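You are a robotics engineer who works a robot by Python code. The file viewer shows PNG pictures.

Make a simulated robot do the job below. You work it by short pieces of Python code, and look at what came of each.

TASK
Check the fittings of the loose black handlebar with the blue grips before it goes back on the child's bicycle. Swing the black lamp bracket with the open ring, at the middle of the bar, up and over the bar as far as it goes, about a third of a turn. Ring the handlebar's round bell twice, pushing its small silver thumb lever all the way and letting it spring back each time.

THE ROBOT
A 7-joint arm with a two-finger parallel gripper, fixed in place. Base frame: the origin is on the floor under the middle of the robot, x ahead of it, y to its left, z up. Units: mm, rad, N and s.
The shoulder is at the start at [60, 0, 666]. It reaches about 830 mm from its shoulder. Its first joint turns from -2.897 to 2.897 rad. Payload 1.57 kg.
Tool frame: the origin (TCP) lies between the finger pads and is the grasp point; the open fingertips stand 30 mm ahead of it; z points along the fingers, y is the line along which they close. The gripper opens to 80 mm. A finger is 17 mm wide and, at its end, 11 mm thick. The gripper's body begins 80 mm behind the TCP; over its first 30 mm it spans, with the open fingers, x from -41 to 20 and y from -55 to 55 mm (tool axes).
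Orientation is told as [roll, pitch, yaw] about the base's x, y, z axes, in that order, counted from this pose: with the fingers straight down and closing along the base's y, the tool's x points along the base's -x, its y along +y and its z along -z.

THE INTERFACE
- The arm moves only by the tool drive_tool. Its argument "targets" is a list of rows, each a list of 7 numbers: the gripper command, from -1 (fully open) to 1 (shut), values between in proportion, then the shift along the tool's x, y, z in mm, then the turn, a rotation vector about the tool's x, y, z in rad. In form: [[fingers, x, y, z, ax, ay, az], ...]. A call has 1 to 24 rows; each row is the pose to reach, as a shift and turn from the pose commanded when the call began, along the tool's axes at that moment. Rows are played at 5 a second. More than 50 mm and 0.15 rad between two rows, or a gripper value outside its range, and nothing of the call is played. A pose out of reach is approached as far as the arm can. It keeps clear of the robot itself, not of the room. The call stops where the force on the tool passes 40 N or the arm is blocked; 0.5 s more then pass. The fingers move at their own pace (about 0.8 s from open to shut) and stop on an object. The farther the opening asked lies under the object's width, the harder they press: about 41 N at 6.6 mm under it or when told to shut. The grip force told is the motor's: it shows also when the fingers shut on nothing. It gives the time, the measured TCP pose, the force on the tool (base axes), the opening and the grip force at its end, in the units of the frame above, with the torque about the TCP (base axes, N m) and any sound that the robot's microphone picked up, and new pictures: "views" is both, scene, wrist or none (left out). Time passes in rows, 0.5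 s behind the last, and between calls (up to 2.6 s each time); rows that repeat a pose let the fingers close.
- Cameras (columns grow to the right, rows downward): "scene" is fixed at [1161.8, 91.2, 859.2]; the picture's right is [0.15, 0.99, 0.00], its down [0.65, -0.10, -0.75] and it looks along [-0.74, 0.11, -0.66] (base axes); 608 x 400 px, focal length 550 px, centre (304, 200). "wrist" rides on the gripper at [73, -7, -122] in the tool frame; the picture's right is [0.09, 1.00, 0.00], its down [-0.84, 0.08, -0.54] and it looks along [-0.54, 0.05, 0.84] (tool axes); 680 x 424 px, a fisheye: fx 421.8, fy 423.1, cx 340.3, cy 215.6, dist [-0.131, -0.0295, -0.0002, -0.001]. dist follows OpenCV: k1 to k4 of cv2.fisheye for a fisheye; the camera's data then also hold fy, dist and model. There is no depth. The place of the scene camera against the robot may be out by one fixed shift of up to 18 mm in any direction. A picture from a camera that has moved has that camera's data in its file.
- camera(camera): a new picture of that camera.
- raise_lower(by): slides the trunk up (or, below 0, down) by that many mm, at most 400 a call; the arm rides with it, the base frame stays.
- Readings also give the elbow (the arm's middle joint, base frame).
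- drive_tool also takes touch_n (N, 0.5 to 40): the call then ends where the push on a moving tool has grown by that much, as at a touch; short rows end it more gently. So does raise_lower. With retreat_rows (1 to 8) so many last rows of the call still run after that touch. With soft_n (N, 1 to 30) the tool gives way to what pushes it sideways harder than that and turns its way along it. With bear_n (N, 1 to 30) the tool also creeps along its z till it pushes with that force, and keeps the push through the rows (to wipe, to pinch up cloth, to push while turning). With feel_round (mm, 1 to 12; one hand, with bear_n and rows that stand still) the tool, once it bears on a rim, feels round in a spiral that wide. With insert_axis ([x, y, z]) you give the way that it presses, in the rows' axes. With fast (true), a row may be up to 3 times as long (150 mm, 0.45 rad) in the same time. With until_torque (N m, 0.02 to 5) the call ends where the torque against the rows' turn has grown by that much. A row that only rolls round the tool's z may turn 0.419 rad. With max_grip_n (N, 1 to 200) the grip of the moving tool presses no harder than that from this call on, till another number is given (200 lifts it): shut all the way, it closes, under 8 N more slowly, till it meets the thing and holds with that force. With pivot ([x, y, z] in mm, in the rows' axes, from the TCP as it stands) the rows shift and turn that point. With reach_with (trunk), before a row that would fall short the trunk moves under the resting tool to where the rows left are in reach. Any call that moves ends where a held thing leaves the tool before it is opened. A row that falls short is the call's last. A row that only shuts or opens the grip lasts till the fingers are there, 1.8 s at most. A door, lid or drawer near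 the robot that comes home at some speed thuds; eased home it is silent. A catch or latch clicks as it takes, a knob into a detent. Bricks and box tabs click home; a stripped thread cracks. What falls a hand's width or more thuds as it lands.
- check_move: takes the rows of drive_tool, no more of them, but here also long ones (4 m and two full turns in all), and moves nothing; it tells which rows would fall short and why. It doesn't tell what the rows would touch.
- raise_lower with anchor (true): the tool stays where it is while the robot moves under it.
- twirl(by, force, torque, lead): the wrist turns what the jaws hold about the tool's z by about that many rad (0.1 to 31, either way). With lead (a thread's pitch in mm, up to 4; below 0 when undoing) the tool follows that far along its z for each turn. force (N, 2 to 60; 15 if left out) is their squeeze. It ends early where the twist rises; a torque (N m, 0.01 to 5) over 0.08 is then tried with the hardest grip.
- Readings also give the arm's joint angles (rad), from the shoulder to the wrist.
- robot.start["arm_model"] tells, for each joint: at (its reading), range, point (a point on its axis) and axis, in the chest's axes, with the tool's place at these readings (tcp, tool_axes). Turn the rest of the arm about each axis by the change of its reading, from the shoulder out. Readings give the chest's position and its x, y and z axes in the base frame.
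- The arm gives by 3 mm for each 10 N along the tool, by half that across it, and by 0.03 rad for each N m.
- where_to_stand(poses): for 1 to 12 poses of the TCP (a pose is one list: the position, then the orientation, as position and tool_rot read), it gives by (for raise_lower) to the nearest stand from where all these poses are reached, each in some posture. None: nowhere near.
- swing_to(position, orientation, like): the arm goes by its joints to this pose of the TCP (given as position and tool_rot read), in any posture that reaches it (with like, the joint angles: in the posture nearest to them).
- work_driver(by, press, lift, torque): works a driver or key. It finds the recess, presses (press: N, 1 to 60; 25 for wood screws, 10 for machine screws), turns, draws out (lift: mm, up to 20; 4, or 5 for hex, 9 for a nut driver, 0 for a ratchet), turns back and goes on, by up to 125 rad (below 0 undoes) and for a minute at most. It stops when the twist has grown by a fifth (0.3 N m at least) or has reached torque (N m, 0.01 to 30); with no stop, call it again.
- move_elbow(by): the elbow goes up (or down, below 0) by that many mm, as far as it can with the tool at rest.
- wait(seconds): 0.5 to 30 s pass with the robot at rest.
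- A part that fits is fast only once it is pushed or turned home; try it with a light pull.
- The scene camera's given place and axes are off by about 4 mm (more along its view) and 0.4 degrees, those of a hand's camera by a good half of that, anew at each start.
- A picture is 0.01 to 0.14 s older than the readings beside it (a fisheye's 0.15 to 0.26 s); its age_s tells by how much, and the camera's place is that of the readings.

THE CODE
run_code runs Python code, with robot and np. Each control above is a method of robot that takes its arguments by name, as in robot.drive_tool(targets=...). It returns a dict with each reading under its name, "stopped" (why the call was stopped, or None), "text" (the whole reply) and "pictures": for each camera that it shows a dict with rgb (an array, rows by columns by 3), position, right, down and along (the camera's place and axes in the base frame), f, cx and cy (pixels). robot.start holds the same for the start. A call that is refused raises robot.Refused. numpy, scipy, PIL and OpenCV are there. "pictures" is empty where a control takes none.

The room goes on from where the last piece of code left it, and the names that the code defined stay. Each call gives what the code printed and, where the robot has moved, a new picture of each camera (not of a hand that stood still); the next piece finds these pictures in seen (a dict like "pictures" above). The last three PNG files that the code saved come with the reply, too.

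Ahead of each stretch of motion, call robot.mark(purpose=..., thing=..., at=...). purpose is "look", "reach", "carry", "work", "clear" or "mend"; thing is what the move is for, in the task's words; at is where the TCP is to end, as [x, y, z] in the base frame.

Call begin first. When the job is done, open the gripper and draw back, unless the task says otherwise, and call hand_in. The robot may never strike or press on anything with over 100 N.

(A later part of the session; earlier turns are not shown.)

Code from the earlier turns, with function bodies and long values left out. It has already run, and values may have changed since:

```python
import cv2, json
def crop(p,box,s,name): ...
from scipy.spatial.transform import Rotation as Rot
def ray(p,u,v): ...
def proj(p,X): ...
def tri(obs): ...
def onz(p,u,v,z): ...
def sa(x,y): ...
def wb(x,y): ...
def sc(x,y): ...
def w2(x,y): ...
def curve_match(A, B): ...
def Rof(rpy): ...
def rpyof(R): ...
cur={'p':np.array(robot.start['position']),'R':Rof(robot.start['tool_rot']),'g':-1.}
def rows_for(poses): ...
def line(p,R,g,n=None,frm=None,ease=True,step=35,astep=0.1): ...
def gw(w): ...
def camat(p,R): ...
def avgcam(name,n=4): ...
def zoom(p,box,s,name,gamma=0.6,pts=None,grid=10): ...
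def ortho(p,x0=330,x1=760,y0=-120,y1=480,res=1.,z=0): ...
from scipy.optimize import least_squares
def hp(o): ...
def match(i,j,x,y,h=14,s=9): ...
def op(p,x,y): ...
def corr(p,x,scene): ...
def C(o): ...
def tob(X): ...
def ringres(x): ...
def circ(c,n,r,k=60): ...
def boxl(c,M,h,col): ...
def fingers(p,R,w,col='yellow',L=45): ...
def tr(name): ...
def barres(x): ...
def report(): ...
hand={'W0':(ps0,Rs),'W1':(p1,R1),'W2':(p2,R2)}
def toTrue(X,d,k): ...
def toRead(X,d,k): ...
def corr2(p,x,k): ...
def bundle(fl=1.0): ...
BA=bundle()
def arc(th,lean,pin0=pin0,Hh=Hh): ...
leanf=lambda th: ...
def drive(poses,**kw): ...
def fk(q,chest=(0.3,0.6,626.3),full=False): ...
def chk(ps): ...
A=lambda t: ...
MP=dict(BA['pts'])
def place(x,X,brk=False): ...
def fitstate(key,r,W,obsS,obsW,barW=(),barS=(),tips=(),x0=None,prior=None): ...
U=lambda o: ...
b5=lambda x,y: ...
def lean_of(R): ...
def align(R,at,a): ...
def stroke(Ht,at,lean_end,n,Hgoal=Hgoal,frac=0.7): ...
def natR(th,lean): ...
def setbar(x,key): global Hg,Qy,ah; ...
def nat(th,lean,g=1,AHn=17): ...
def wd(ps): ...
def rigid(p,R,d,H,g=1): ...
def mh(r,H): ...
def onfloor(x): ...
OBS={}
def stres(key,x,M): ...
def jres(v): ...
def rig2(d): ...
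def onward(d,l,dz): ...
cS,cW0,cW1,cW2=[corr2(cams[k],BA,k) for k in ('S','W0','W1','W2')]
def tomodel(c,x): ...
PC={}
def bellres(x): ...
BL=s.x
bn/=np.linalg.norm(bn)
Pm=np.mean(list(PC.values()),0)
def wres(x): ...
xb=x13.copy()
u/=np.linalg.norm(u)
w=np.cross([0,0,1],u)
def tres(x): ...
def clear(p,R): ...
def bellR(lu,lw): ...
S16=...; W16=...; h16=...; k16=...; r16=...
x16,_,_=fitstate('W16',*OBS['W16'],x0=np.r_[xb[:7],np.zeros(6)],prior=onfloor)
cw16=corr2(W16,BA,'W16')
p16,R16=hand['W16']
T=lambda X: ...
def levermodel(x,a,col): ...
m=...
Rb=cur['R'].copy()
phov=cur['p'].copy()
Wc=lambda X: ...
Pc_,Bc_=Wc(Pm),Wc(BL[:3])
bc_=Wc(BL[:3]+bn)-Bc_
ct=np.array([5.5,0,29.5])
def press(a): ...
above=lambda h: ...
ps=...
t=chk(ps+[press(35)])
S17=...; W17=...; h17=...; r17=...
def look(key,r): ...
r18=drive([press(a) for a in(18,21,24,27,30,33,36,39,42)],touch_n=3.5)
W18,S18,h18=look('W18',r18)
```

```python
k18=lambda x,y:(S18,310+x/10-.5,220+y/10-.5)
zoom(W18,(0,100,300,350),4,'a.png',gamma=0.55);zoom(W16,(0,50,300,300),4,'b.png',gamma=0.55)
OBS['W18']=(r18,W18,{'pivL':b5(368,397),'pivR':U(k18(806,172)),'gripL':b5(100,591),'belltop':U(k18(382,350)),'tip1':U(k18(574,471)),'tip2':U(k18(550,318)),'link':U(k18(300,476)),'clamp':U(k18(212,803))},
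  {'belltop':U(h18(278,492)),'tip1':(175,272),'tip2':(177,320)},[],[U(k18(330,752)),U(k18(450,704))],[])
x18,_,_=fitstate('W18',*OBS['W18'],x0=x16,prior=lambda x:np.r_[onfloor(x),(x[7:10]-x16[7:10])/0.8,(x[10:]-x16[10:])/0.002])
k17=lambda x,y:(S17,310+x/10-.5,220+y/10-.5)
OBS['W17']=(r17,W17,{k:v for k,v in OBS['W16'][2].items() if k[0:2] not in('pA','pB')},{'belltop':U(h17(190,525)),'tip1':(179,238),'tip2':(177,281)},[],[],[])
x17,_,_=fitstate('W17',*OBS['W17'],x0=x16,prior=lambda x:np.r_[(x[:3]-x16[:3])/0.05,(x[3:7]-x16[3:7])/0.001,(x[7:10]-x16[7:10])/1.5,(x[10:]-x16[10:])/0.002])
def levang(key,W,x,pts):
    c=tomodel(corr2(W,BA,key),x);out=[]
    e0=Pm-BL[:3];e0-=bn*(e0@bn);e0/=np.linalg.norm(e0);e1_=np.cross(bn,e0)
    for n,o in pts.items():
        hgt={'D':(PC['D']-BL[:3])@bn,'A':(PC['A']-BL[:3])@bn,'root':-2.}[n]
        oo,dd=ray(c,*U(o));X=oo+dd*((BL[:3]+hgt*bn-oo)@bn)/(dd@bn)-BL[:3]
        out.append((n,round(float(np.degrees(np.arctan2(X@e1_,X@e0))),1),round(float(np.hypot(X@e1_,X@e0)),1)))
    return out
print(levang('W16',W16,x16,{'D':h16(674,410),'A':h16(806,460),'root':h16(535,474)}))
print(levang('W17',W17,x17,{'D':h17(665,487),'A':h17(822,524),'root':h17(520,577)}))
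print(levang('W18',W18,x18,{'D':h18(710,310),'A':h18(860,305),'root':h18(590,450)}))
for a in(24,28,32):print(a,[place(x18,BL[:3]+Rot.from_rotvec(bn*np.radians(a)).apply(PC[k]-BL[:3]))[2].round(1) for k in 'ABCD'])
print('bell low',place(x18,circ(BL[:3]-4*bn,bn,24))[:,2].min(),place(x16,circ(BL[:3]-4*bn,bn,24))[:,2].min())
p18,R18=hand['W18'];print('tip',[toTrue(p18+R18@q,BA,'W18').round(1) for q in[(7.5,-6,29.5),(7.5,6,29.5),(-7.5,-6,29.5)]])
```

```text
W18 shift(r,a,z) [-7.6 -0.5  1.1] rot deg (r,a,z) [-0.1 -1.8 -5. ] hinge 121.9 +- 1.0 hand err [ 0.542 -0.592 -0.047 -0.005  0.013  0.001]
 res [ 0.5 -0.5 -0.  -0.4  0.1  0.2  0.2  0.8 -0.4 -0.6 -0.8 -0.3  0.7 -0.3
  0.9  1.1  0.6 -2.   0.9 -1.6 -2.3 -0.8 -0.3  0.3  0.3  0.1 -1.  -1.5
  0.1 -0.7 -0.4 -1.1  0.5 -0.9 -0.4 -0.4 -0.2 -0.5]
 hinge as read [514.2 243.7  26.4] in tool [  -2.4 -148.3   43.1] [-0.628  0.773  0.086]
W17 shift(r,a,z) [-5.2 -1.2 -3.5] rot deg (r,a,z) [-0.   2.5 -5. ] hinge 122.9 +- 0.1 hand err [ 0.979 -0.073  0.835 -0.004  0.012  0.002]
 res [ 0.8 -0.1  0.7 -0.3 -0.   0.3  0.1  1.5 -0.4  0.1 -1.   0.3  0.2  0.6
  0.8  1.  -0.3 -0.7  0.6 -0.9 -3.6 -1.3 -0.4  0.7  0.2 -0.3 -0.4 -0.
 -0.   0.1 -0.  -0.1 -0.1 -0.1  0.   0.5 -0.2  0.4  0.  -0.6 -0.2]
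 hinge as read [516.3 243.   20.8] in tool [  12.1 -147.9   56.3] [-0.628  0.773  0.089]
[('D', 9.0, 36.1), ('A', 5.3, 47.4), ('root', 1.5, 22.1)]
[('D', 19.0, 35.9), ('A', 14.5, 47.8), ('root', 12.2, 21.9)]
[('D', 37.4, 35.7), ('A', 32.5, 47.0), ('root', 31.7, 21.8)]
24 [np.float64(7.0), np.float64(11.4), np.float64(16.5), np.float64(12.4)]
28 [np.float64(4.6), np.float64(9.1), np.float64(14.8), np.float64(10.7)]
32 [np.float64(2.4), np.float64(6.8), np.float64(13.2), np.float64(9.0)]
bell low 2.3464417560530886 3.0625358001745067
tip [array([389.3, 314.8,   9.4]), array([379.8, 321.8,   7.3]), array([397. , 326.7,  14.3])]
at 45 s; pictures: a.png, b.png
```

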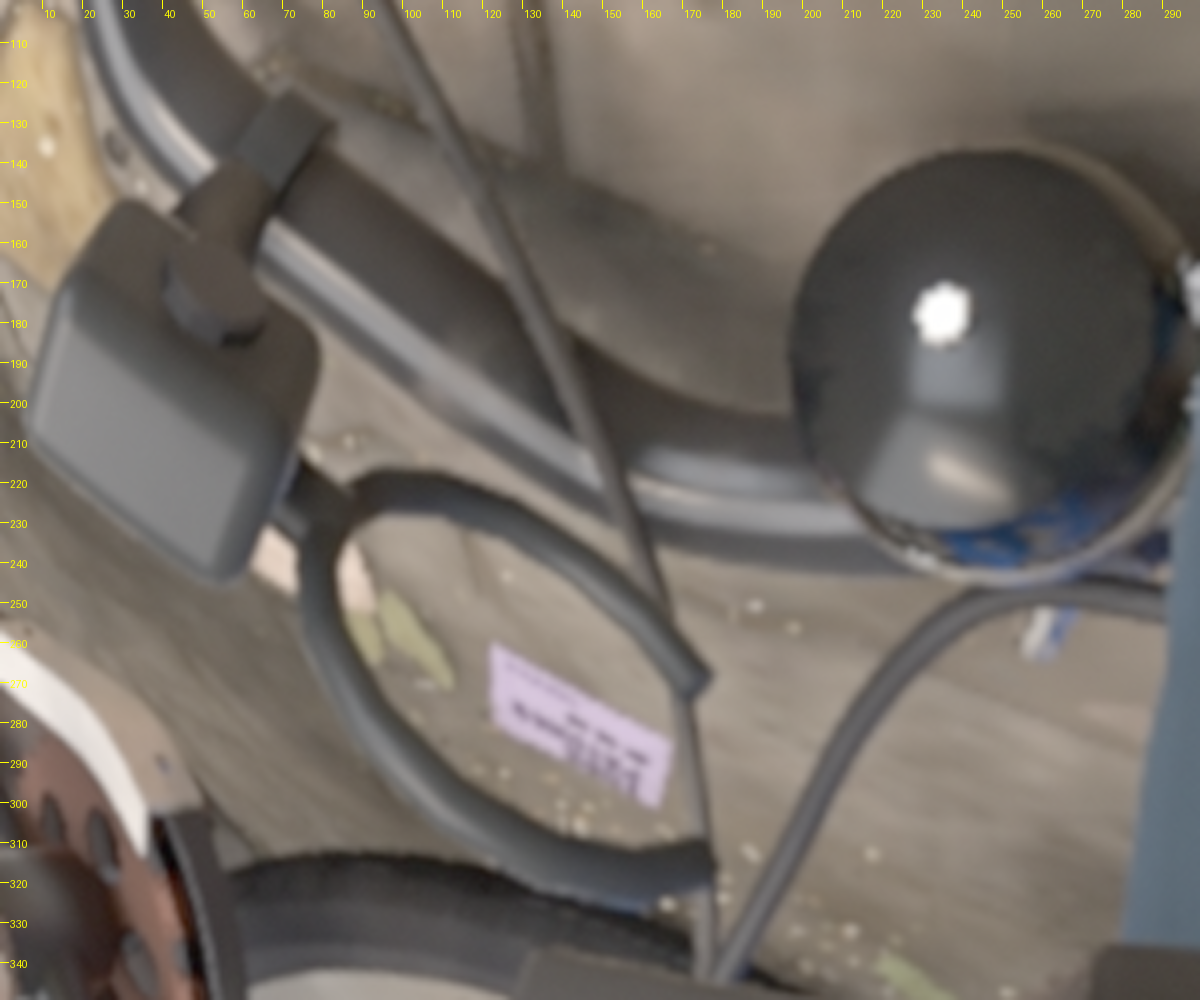

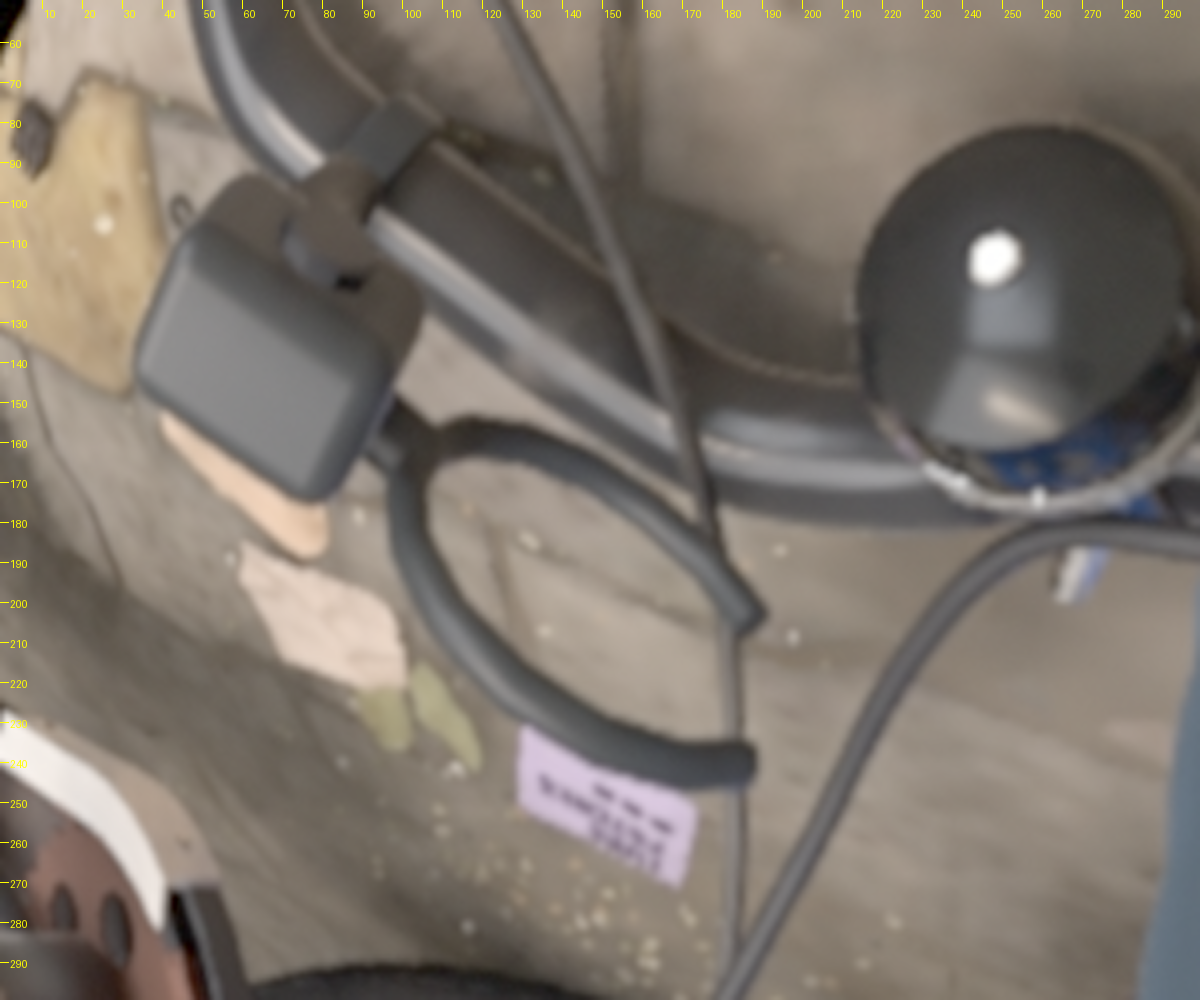

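```python
fp=[]
for z in np.arange(-20,30.1,1.5):
    hw=np.interp(z,[-20,7,8.5,22,27,29.5],[19,16.5,12.5,11.8,10.5,7])
    for x in np.linspace(-8.5,8.5,7):fp.append((x,-hw,z))
fp=np.array(fp)
def bellgap(p,R,x,key):
    X=np.array([toTrue(p+R@q,BA,key) for q in fp])-place(x,BL[:3]);n=Rot.from_rotvec(x[3:6]).apply(bn)
    h=X@n;r=np.linalg.norm(X-np.outer(h,n),axis=1)
    d=np.hypot(np.maximum(r-24,0),np.maximum(np.maximum(h-17,-6-h),0));return d.min().round(1),fp[d.argmin()].round(1)
print(bellgap(p18,R18,x18,'W18'))
for dw,du in((2,-1),(3,-1.5),(3,-2.5)):print(dw,du,bellgap(p18+dw*w+du*u,R18,x18,'W18'),bellgap(p18+dw*w+du*u,R18,x16,'W18'))
print(fk(r18['joint angles'])[0],press(39)[1],press(42)[1],fk(r17['joint angles'])[0],press(15)[1])
```

```text
(np.float64(0.0), array([ -8.5, -16.6,   5.5]))
2 -1 (np.float64(0.5), array([ -8.5, -11.9,  20.5])) (np.float64(1.4), array([ -8.5, -16.5,   7. ]))
3 -1.5 (np.float64(0.1), array([ -8.5, -12. ,  19. ])) (np.float64(2.2), array([ -8.5, -16.5,   7. ]))
3 -2.5 (np.float64(0.0), array([ -8.5, -12.4,  10. ])) (np.float64(1.8), array([ -8.5, -12. ,  19. ]))
[382.0539811  322.26856734  39.93199675] [380.66283533 322.67454141  39.80315613] [380.20603194 321.96465862  38.50261377] [385.7635938  329.37652713  51.33781726] [384.92461066 329.29743662  51.76665959]
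at 45 s; pictures: none, as the robot has not moved
```

```python
cur['p']=press(39.5)[1].copy();cur['R']=Rb
pn=cur['p']+3*w-1*u-np.array([0,0,1.0])
r19=drive(line(pn,Rb,1,n=2)+[(1,pn,Rb)]*2)
W19,S19,h19=look('W19',r19)
```

```text
time: 46.0
position: [380.4, 319.3, 38.4]
tool_rot: [-0.189, -0.351, 1.002]
force: [-0.8, 1.8, 2.1]
mean force: [-0.39, 0.83, 1.53]
moment: [0.04, 0.01, 0.03]
gripper_width: 0.0
gripper_force: 7.7
joint angles: [-0.14, 0.257, -0.944, 1.194, -0.019, -1.016, 0.141]
elbow: [148.3, 38.5, 337.5]
joints allow a turn about the tool's z of: [2.967, -4.363]
trunk travel left (down, up): [-1.0, 989.0]
chest position: [0.2, 0.3, 625.8]
chest axes: [[1.0, 0.0, 0.0001], [0.0, 1.0, 0.0002], [-0.0001, -0.0002, 1.0]]
cmd [379.8 319.5  38.6] [-0.181 -0.349  0.999]
at 46 s; pictures: scene, wrist, a.png, b.png, c.png
```

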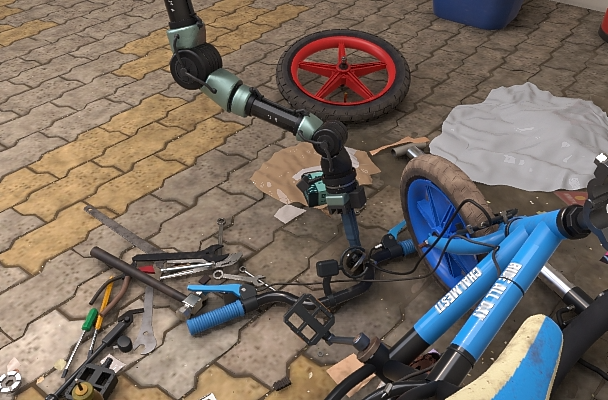

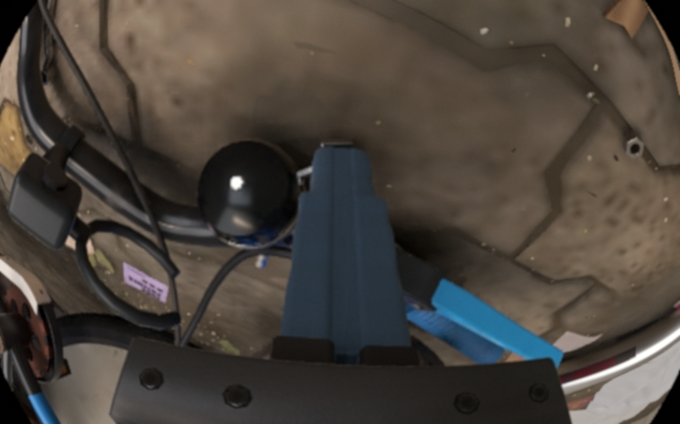

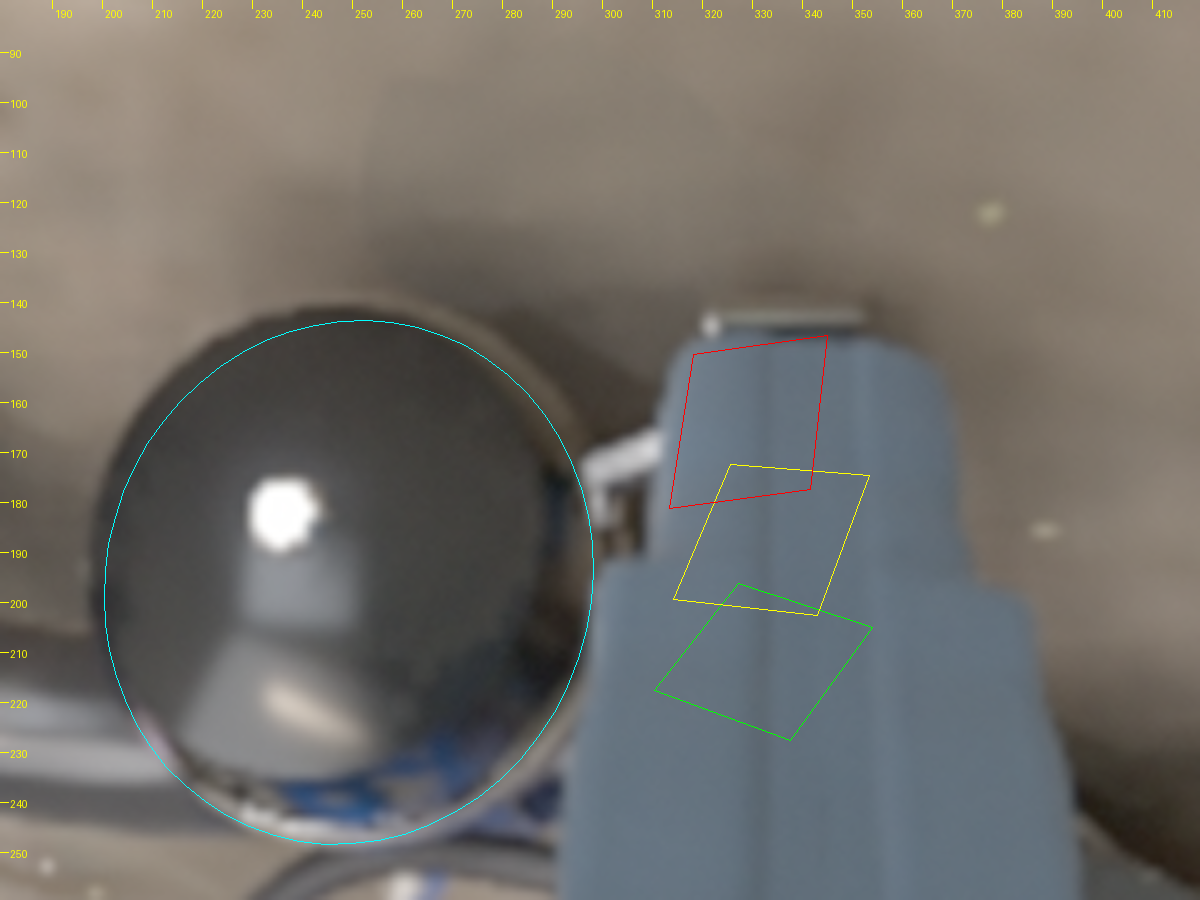

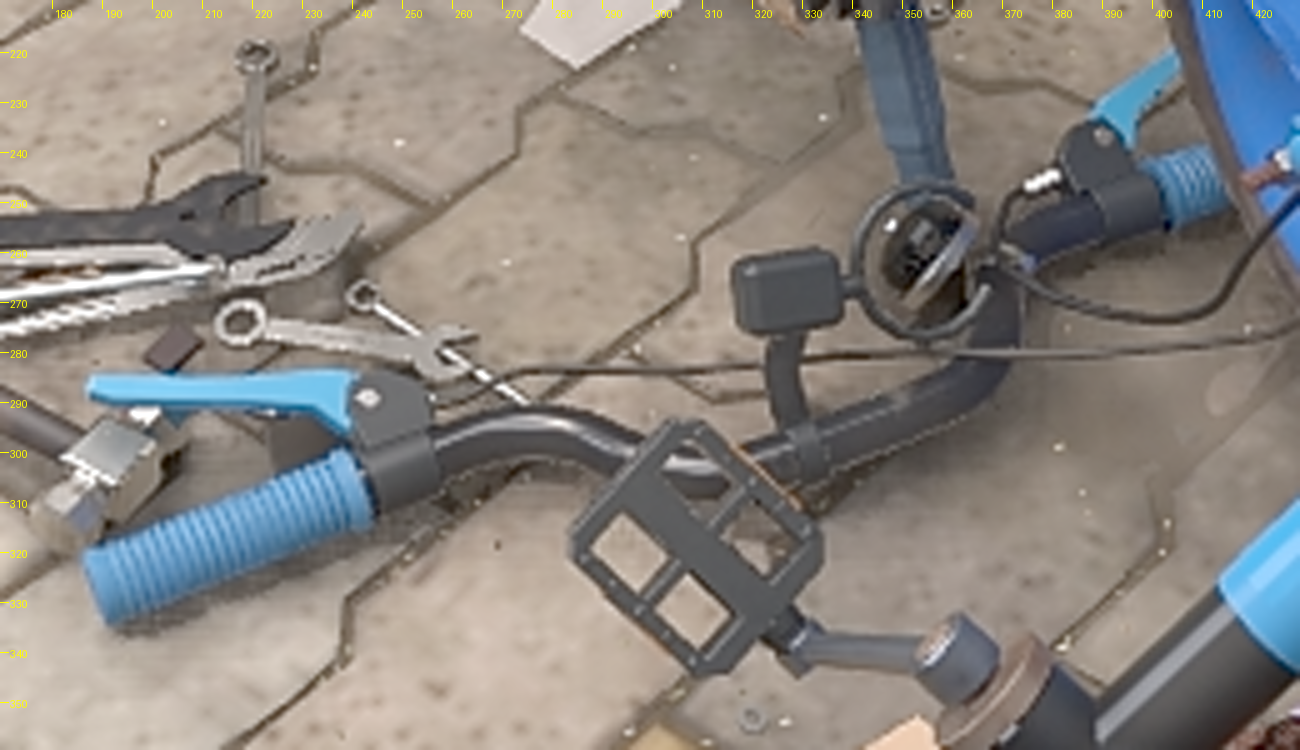

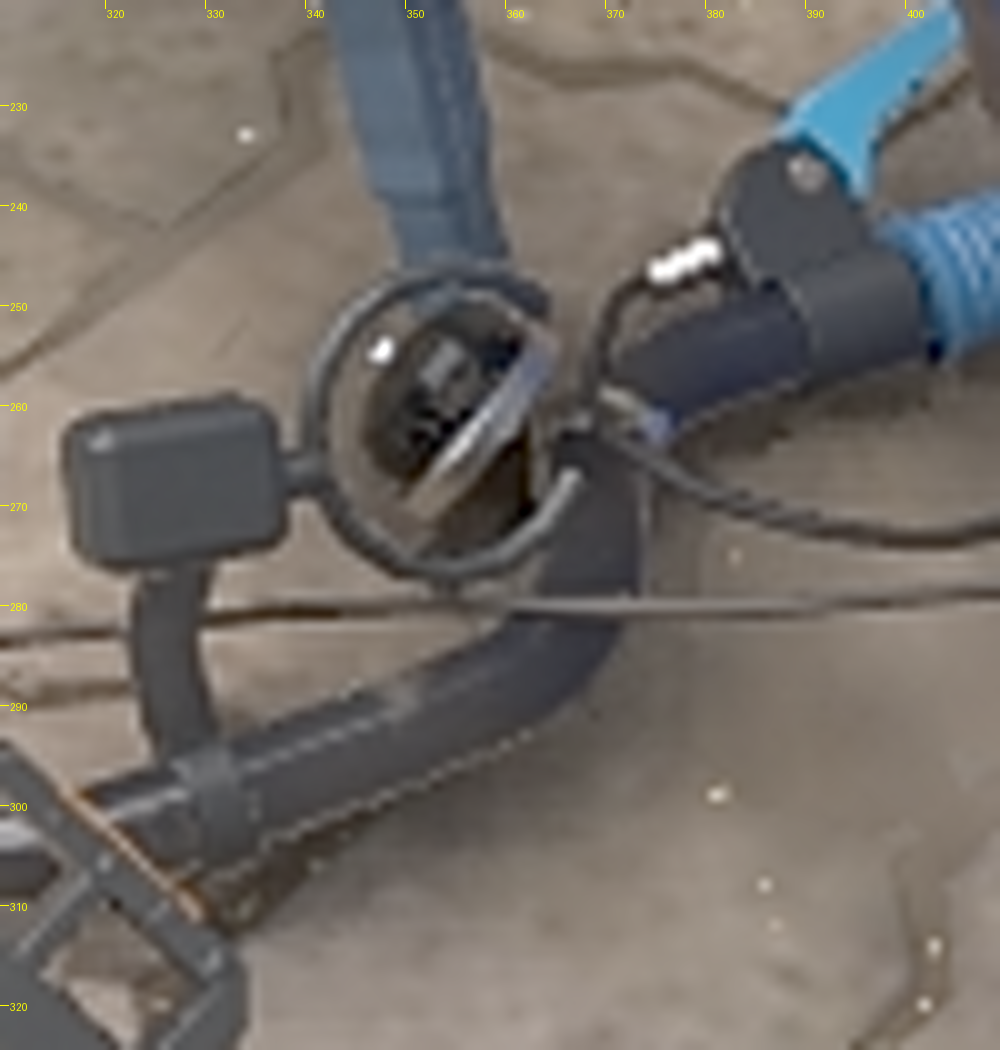

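```python
pn=cur['p']+0.8*w-1.0*u+np.array([0,0,1.7])
r20=drive(line(pn,Rb,1,n=2))
W20,S20,h20=look('W20',r20)
```

```text
time: 46.9
position: [381.6, 318.5, 40.3]
tool_rot: [-0.189, -0.351, 1.002]
force: [-0.4, 1.4, 1.4]
moment: [0.02, 0.0, 0.03]
gripper_width: 0.0
gripper_force: 7.7
joint angles: [-0.129, 0.248, -0.942, 1.211, -0.023, -1.025, 0.131]
elbow: [148.7, 35.0, 337.6]
joints allow a turn about the tool's z of: [2.967, -4.363]
trunk travel left (down, up): [-1.0, 989.0]
chest position: [0.2, 0.4, 625.8]
chest axes: [[1.0, 0.0, 0.0001], [0.0, 1.0, 0.0002], [-0.0001, -0.0002, 1.0]]
cmd [380.2 318.3  40.3] [-0.181 -0.349  0.999]
at 47 s; pictures: scene, wrist, a.png, b.png, c.png
```

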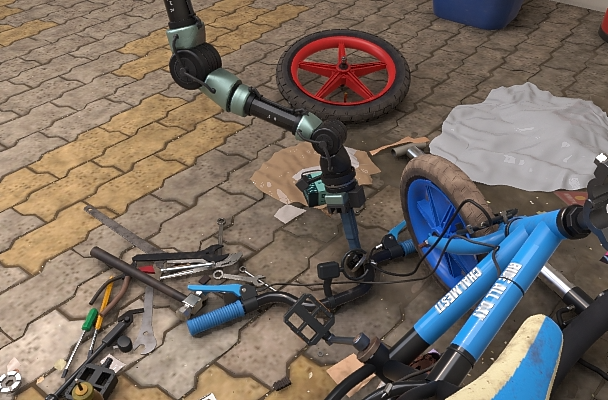

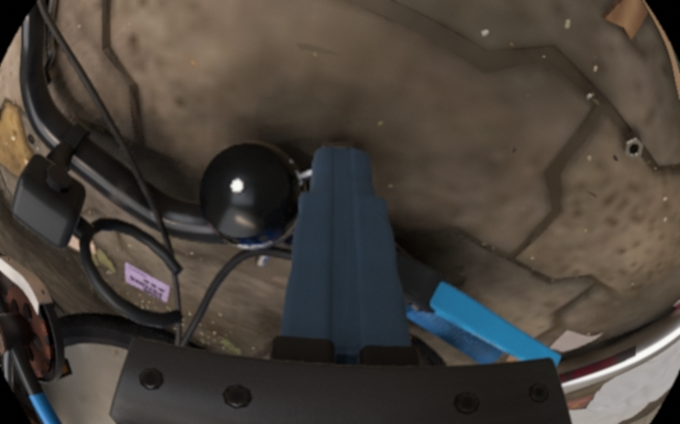

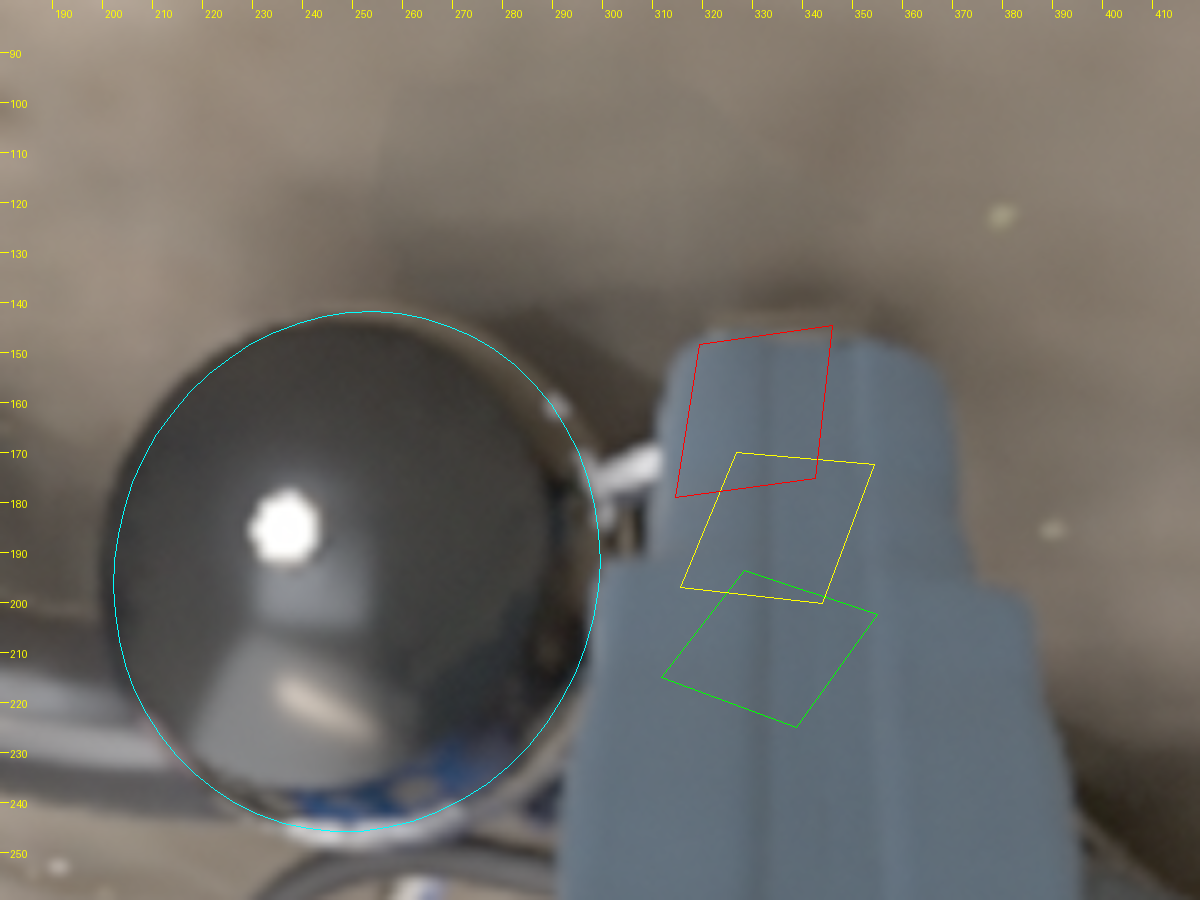

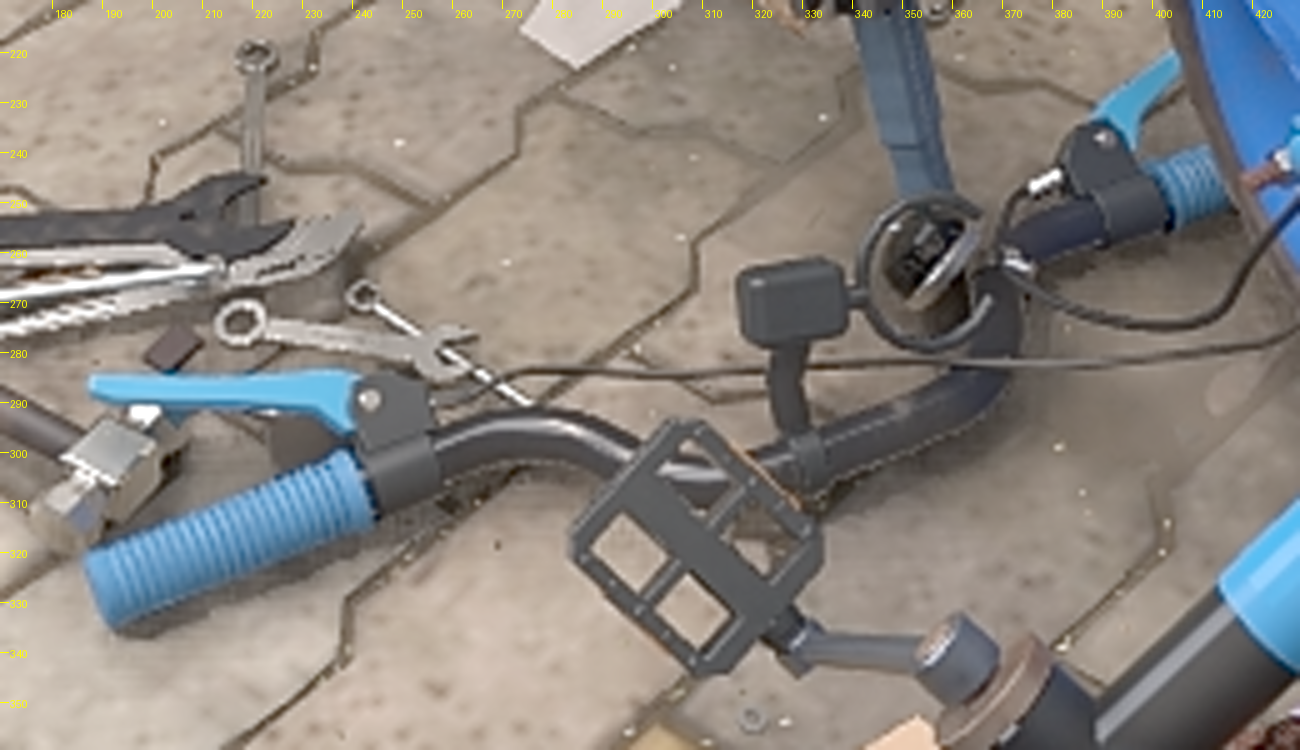

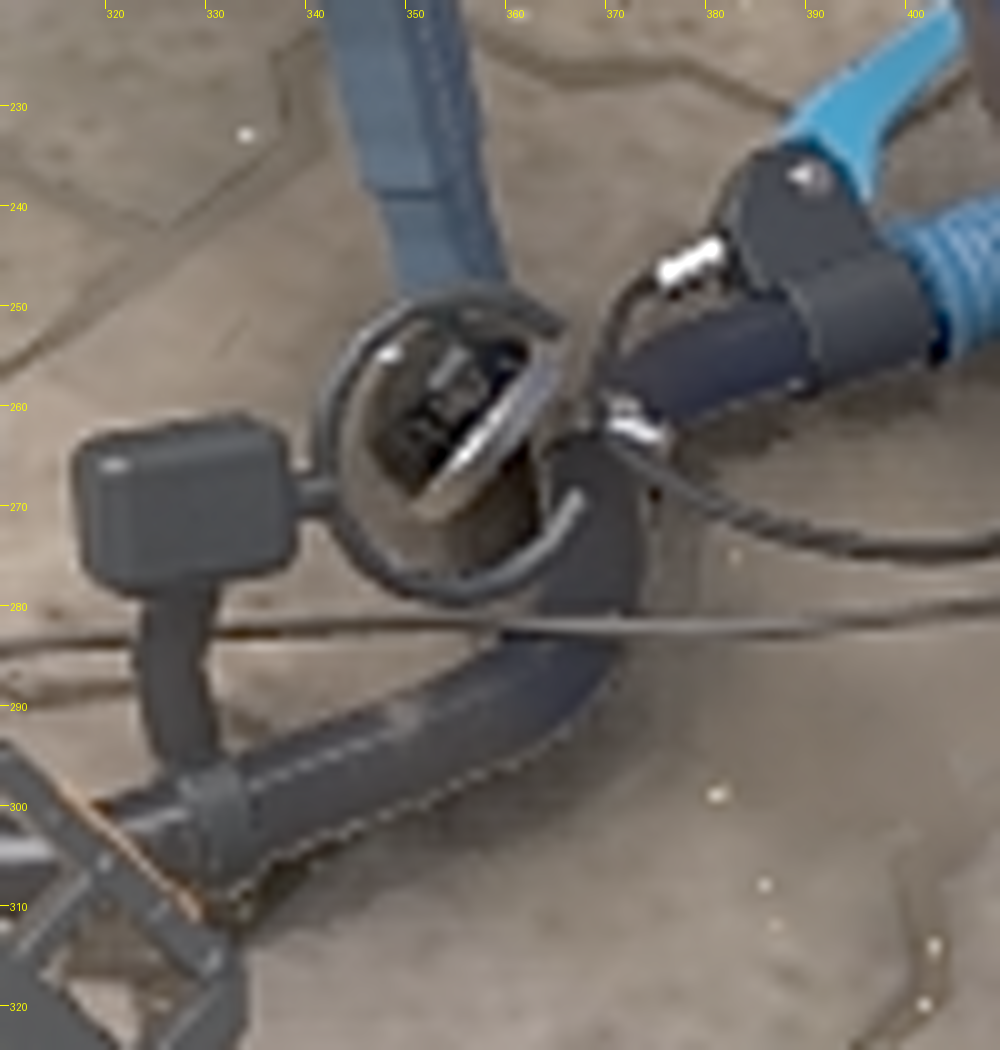

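```python
def quick(key,r,W,S,frac,top,pts):
    xs=x16+(x18-x16)*frac;xs[6]=x16[6]
    hand[key]=(np.array(r['position']),Rof(r['tool_rot']))
    def res(e):
        d={'g':BA['g'],key:np.r_[e,x18[10:]]};return np.r_[(proj(corr2(W,d,key),place(xs,MP['belltop']))[0]-U(top))/0.2,(e-x18[7:10])/1.5]
    BA[key]=np.r_[least_squares(res,x18[7:10]).x,x18[10:]]
    print(key,BA[key][:3].round(1),levang(key,W,xs,pts))
def shift(Sa,Sb,box):
    a,b=[np.asarray(S['rgb'],np.float32).mean(2)[box[1]:box[3],box[0]:box[2]] for S in(Sa,Sb)]
    return cv2.findTransformECC(a,b,np.eye(2,3,dtype=np.float32),cv2.MOTION_TRANSLATION)[1][:,2]
bx_=(310,255,342,292);s18=shift(S16,S18,bx_);fr={k:float(shift(S16,S,bx_)@s18/(s18@s18)) for k,S in(('18',S18),('19',S19),('20',S20))};print(s18,fr)
quick('W18',r18,W18,S18,1,h18(278,492),{'D':h18(710,305),'A':h18(860,298),'root':h18(645,431)})
quick('W19',r19,W19,S19,fr['19'],h19(283,513),{'D':h19(710,324),'A':h19(862,315),'root':h19(645,451)})
quick('W20',r20,W20,S20,fr['20'],h20(286,527),{'D':h20(712,335),'A':h20(862,325),'root':h20(645,464)})
```

```text
[-1.0346668 -2.083907 ] {'18': 1.0, '19': 1.0748144388198853, '20': 0.2735407054424286}
W18 [ 0.7 -0.6  0.1] [('D', 37.9, 35.7), ('A', 33.0, 47.0), ('root', 30.7, 26.5)]
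W19 [-0.   0.9  0.3] [('D', 38.3, 35.8), ('A', 33.3, 47.5), ('root', 30.7, 26.5)]
W20 [ 0.9 -0.3  0.5] [('D', 39.1, 35.9), ('A', 34.2, 47.4), ('root', 30.3, 25.9)]
at 47 s; pictures: none, as the robot has not moved
```

```python
ps=[(1,cur['p']+[0,0,4]+1.5*u-2*w,Rb),(1,press(15)[1]+1.0*u,Rb),(1,above(1)[1]+1*u+1*w,Rb),(1,above(6)[1]+0.5*u,Rb)]
robot.mark(purpose='work',thing="bell's silver thumb lever",at=ps[-1][1].round(1).tolist())
r21=drive(ps)
W21,S21,h21=look('W21',r21)
print(shift(S16,S21,bx_))
```

```text
time: 48.3
position: [386.5, 333.5, 66.9]
tool_rot: [-0.188, -0.348, 1.002]
force: [0.4, -0.7, 0.3]
moment: [0.01, -0.01, -0.01]
gripper_width: 0.0
gripper_force: 7.1
joint angles: [-0.171, 0.297, -0.935, 1.25, 0.009, -1.105, 0.154]
elbow: [157.4, 40.8, 346.2]
joints allow a turn about the tool's z of: [2.967, -4.363]
trunk travel left (down, up): [-1.0, 989.0]
chest position: [0.2, 0.4, 625.8]
chest axes: [[1.0, 0.0, 0.0], [0.0, 1.0, 0.0], [0.0, 0.0, 1.0]]
cmd [387.5 334.2  66. ] [-0.181 -0.349  0.999]
[0.13909654 0.43273282]
at 48 s; pictures: scene, wrist, a.png, b.png, c.png
```

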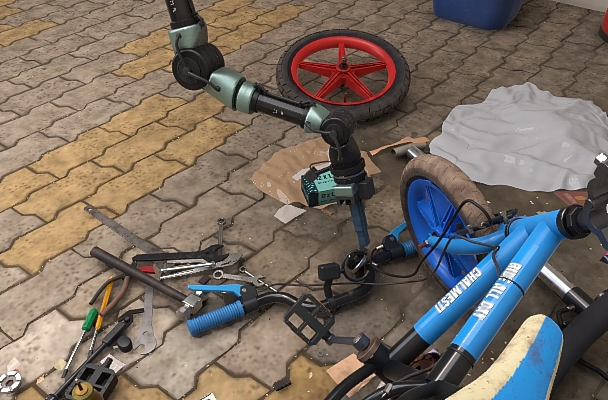

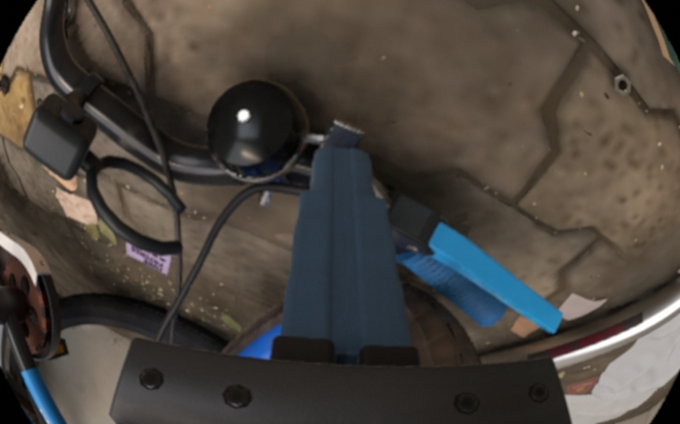

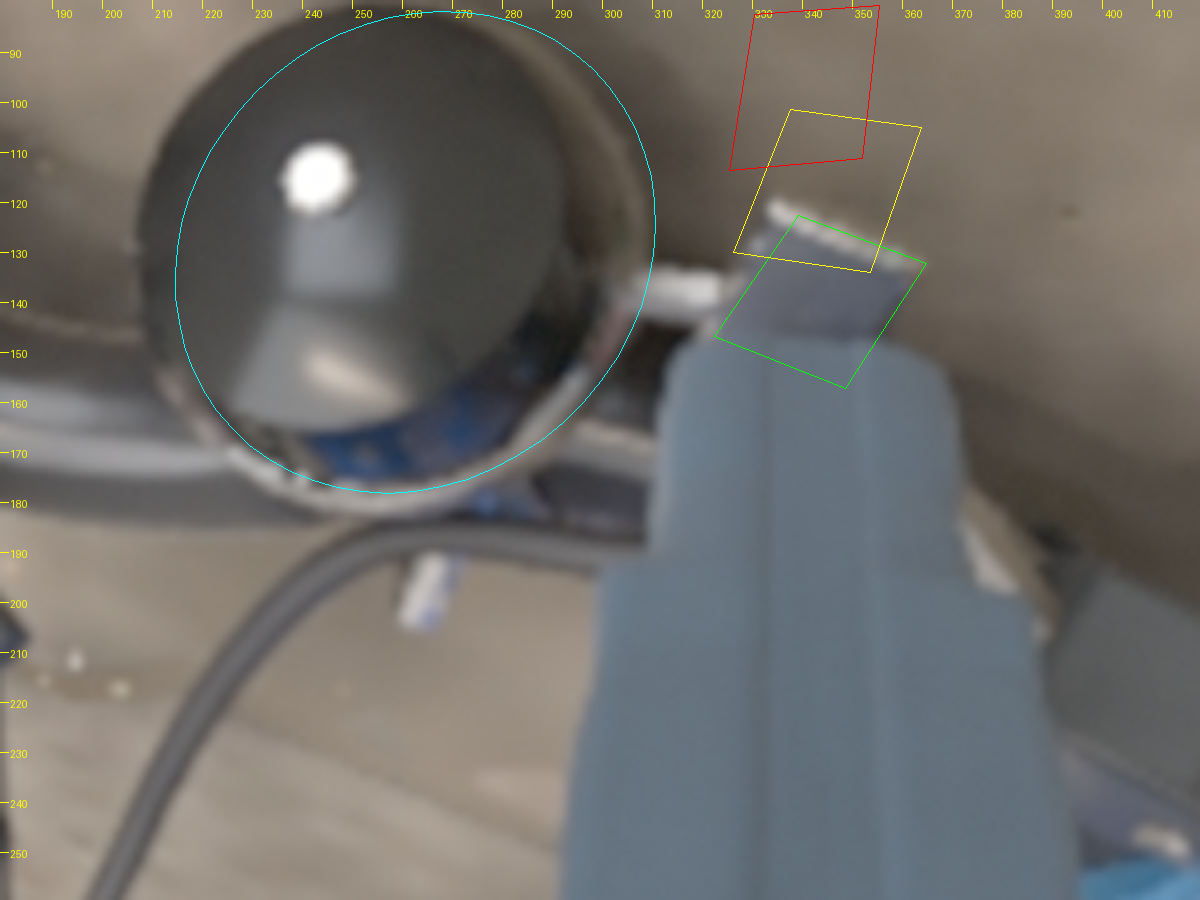

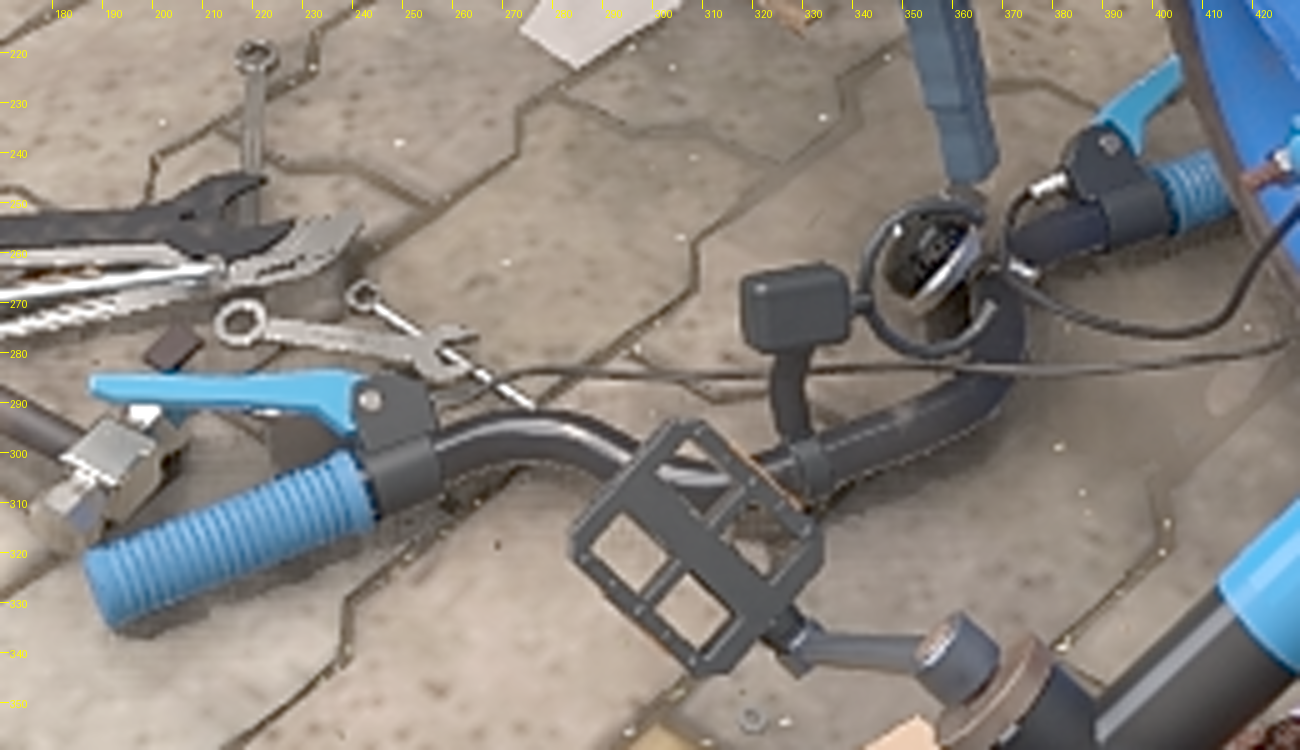

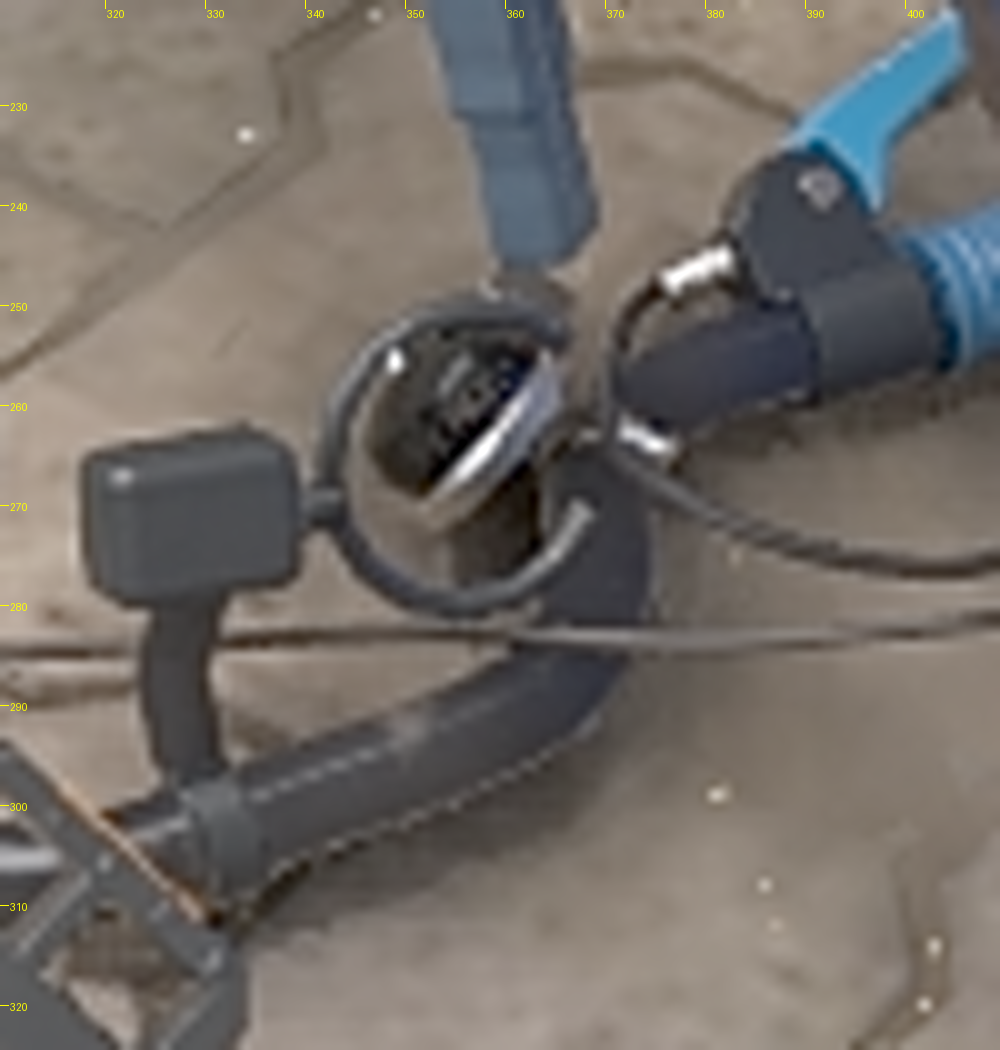

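```python
off=np.array([1.6,0.6,0]);end=np.array([380.3,319.7,39.2])+off
dl=end-(press(40)[1]+off)
ps=[(1,above(2.5)[1]+off*0.7,Rb)]+[(1,press(a)[1]+off+dl*(a/40)**1.5,Rb) for a in(2,9,16,23,29,34,38,40)]
t=chk(ps);print(t)
if t=='every row is in reach':
    robot.mark(purpose='work',thing="bell's silver thumb lever",at=ps[-1][1].round(1).tolist())
    r22=drive(ps,touch_n=5)
    W22,S22,h22=look('W22',r22)
    print(shift(S21,S22,bx_))
```

```text
every row is in reach
time: 50.4
position: [381.5, 321.3, 38.9]
tool_rot: [-0.187, -0.35, 1.003]
force: [1.0, 0.0, 1.0]
moment: [-0.06, -0.03, 0.0]
gripper_width: 0.0
gripper_force: 7.3
joint angles: [-0.155, 0.265, -0.934, 1.185, -0.014, -1.018, 0.145]
elbow: [150.7, 37.7, 338.2]
joints allow a turn about the tool's z of: [2.967, -4.363]
trunk travel left (down, up): [-1.0, 989.0]
chest position: [0.2, 0.4, 625.8]
chest axes: [[1.0, 0.0, 0.0001], [0.0, 1.0, 0.0001], [-0.0001, -0.0001, 1.0]]
cmd [381.9 320.3  39.2] [-0.181 -0.349  0.999]
[-1.5543396 -3.7196283]
at 50 s; pictures: scene, wrist, a.png, b.png, c.png
```

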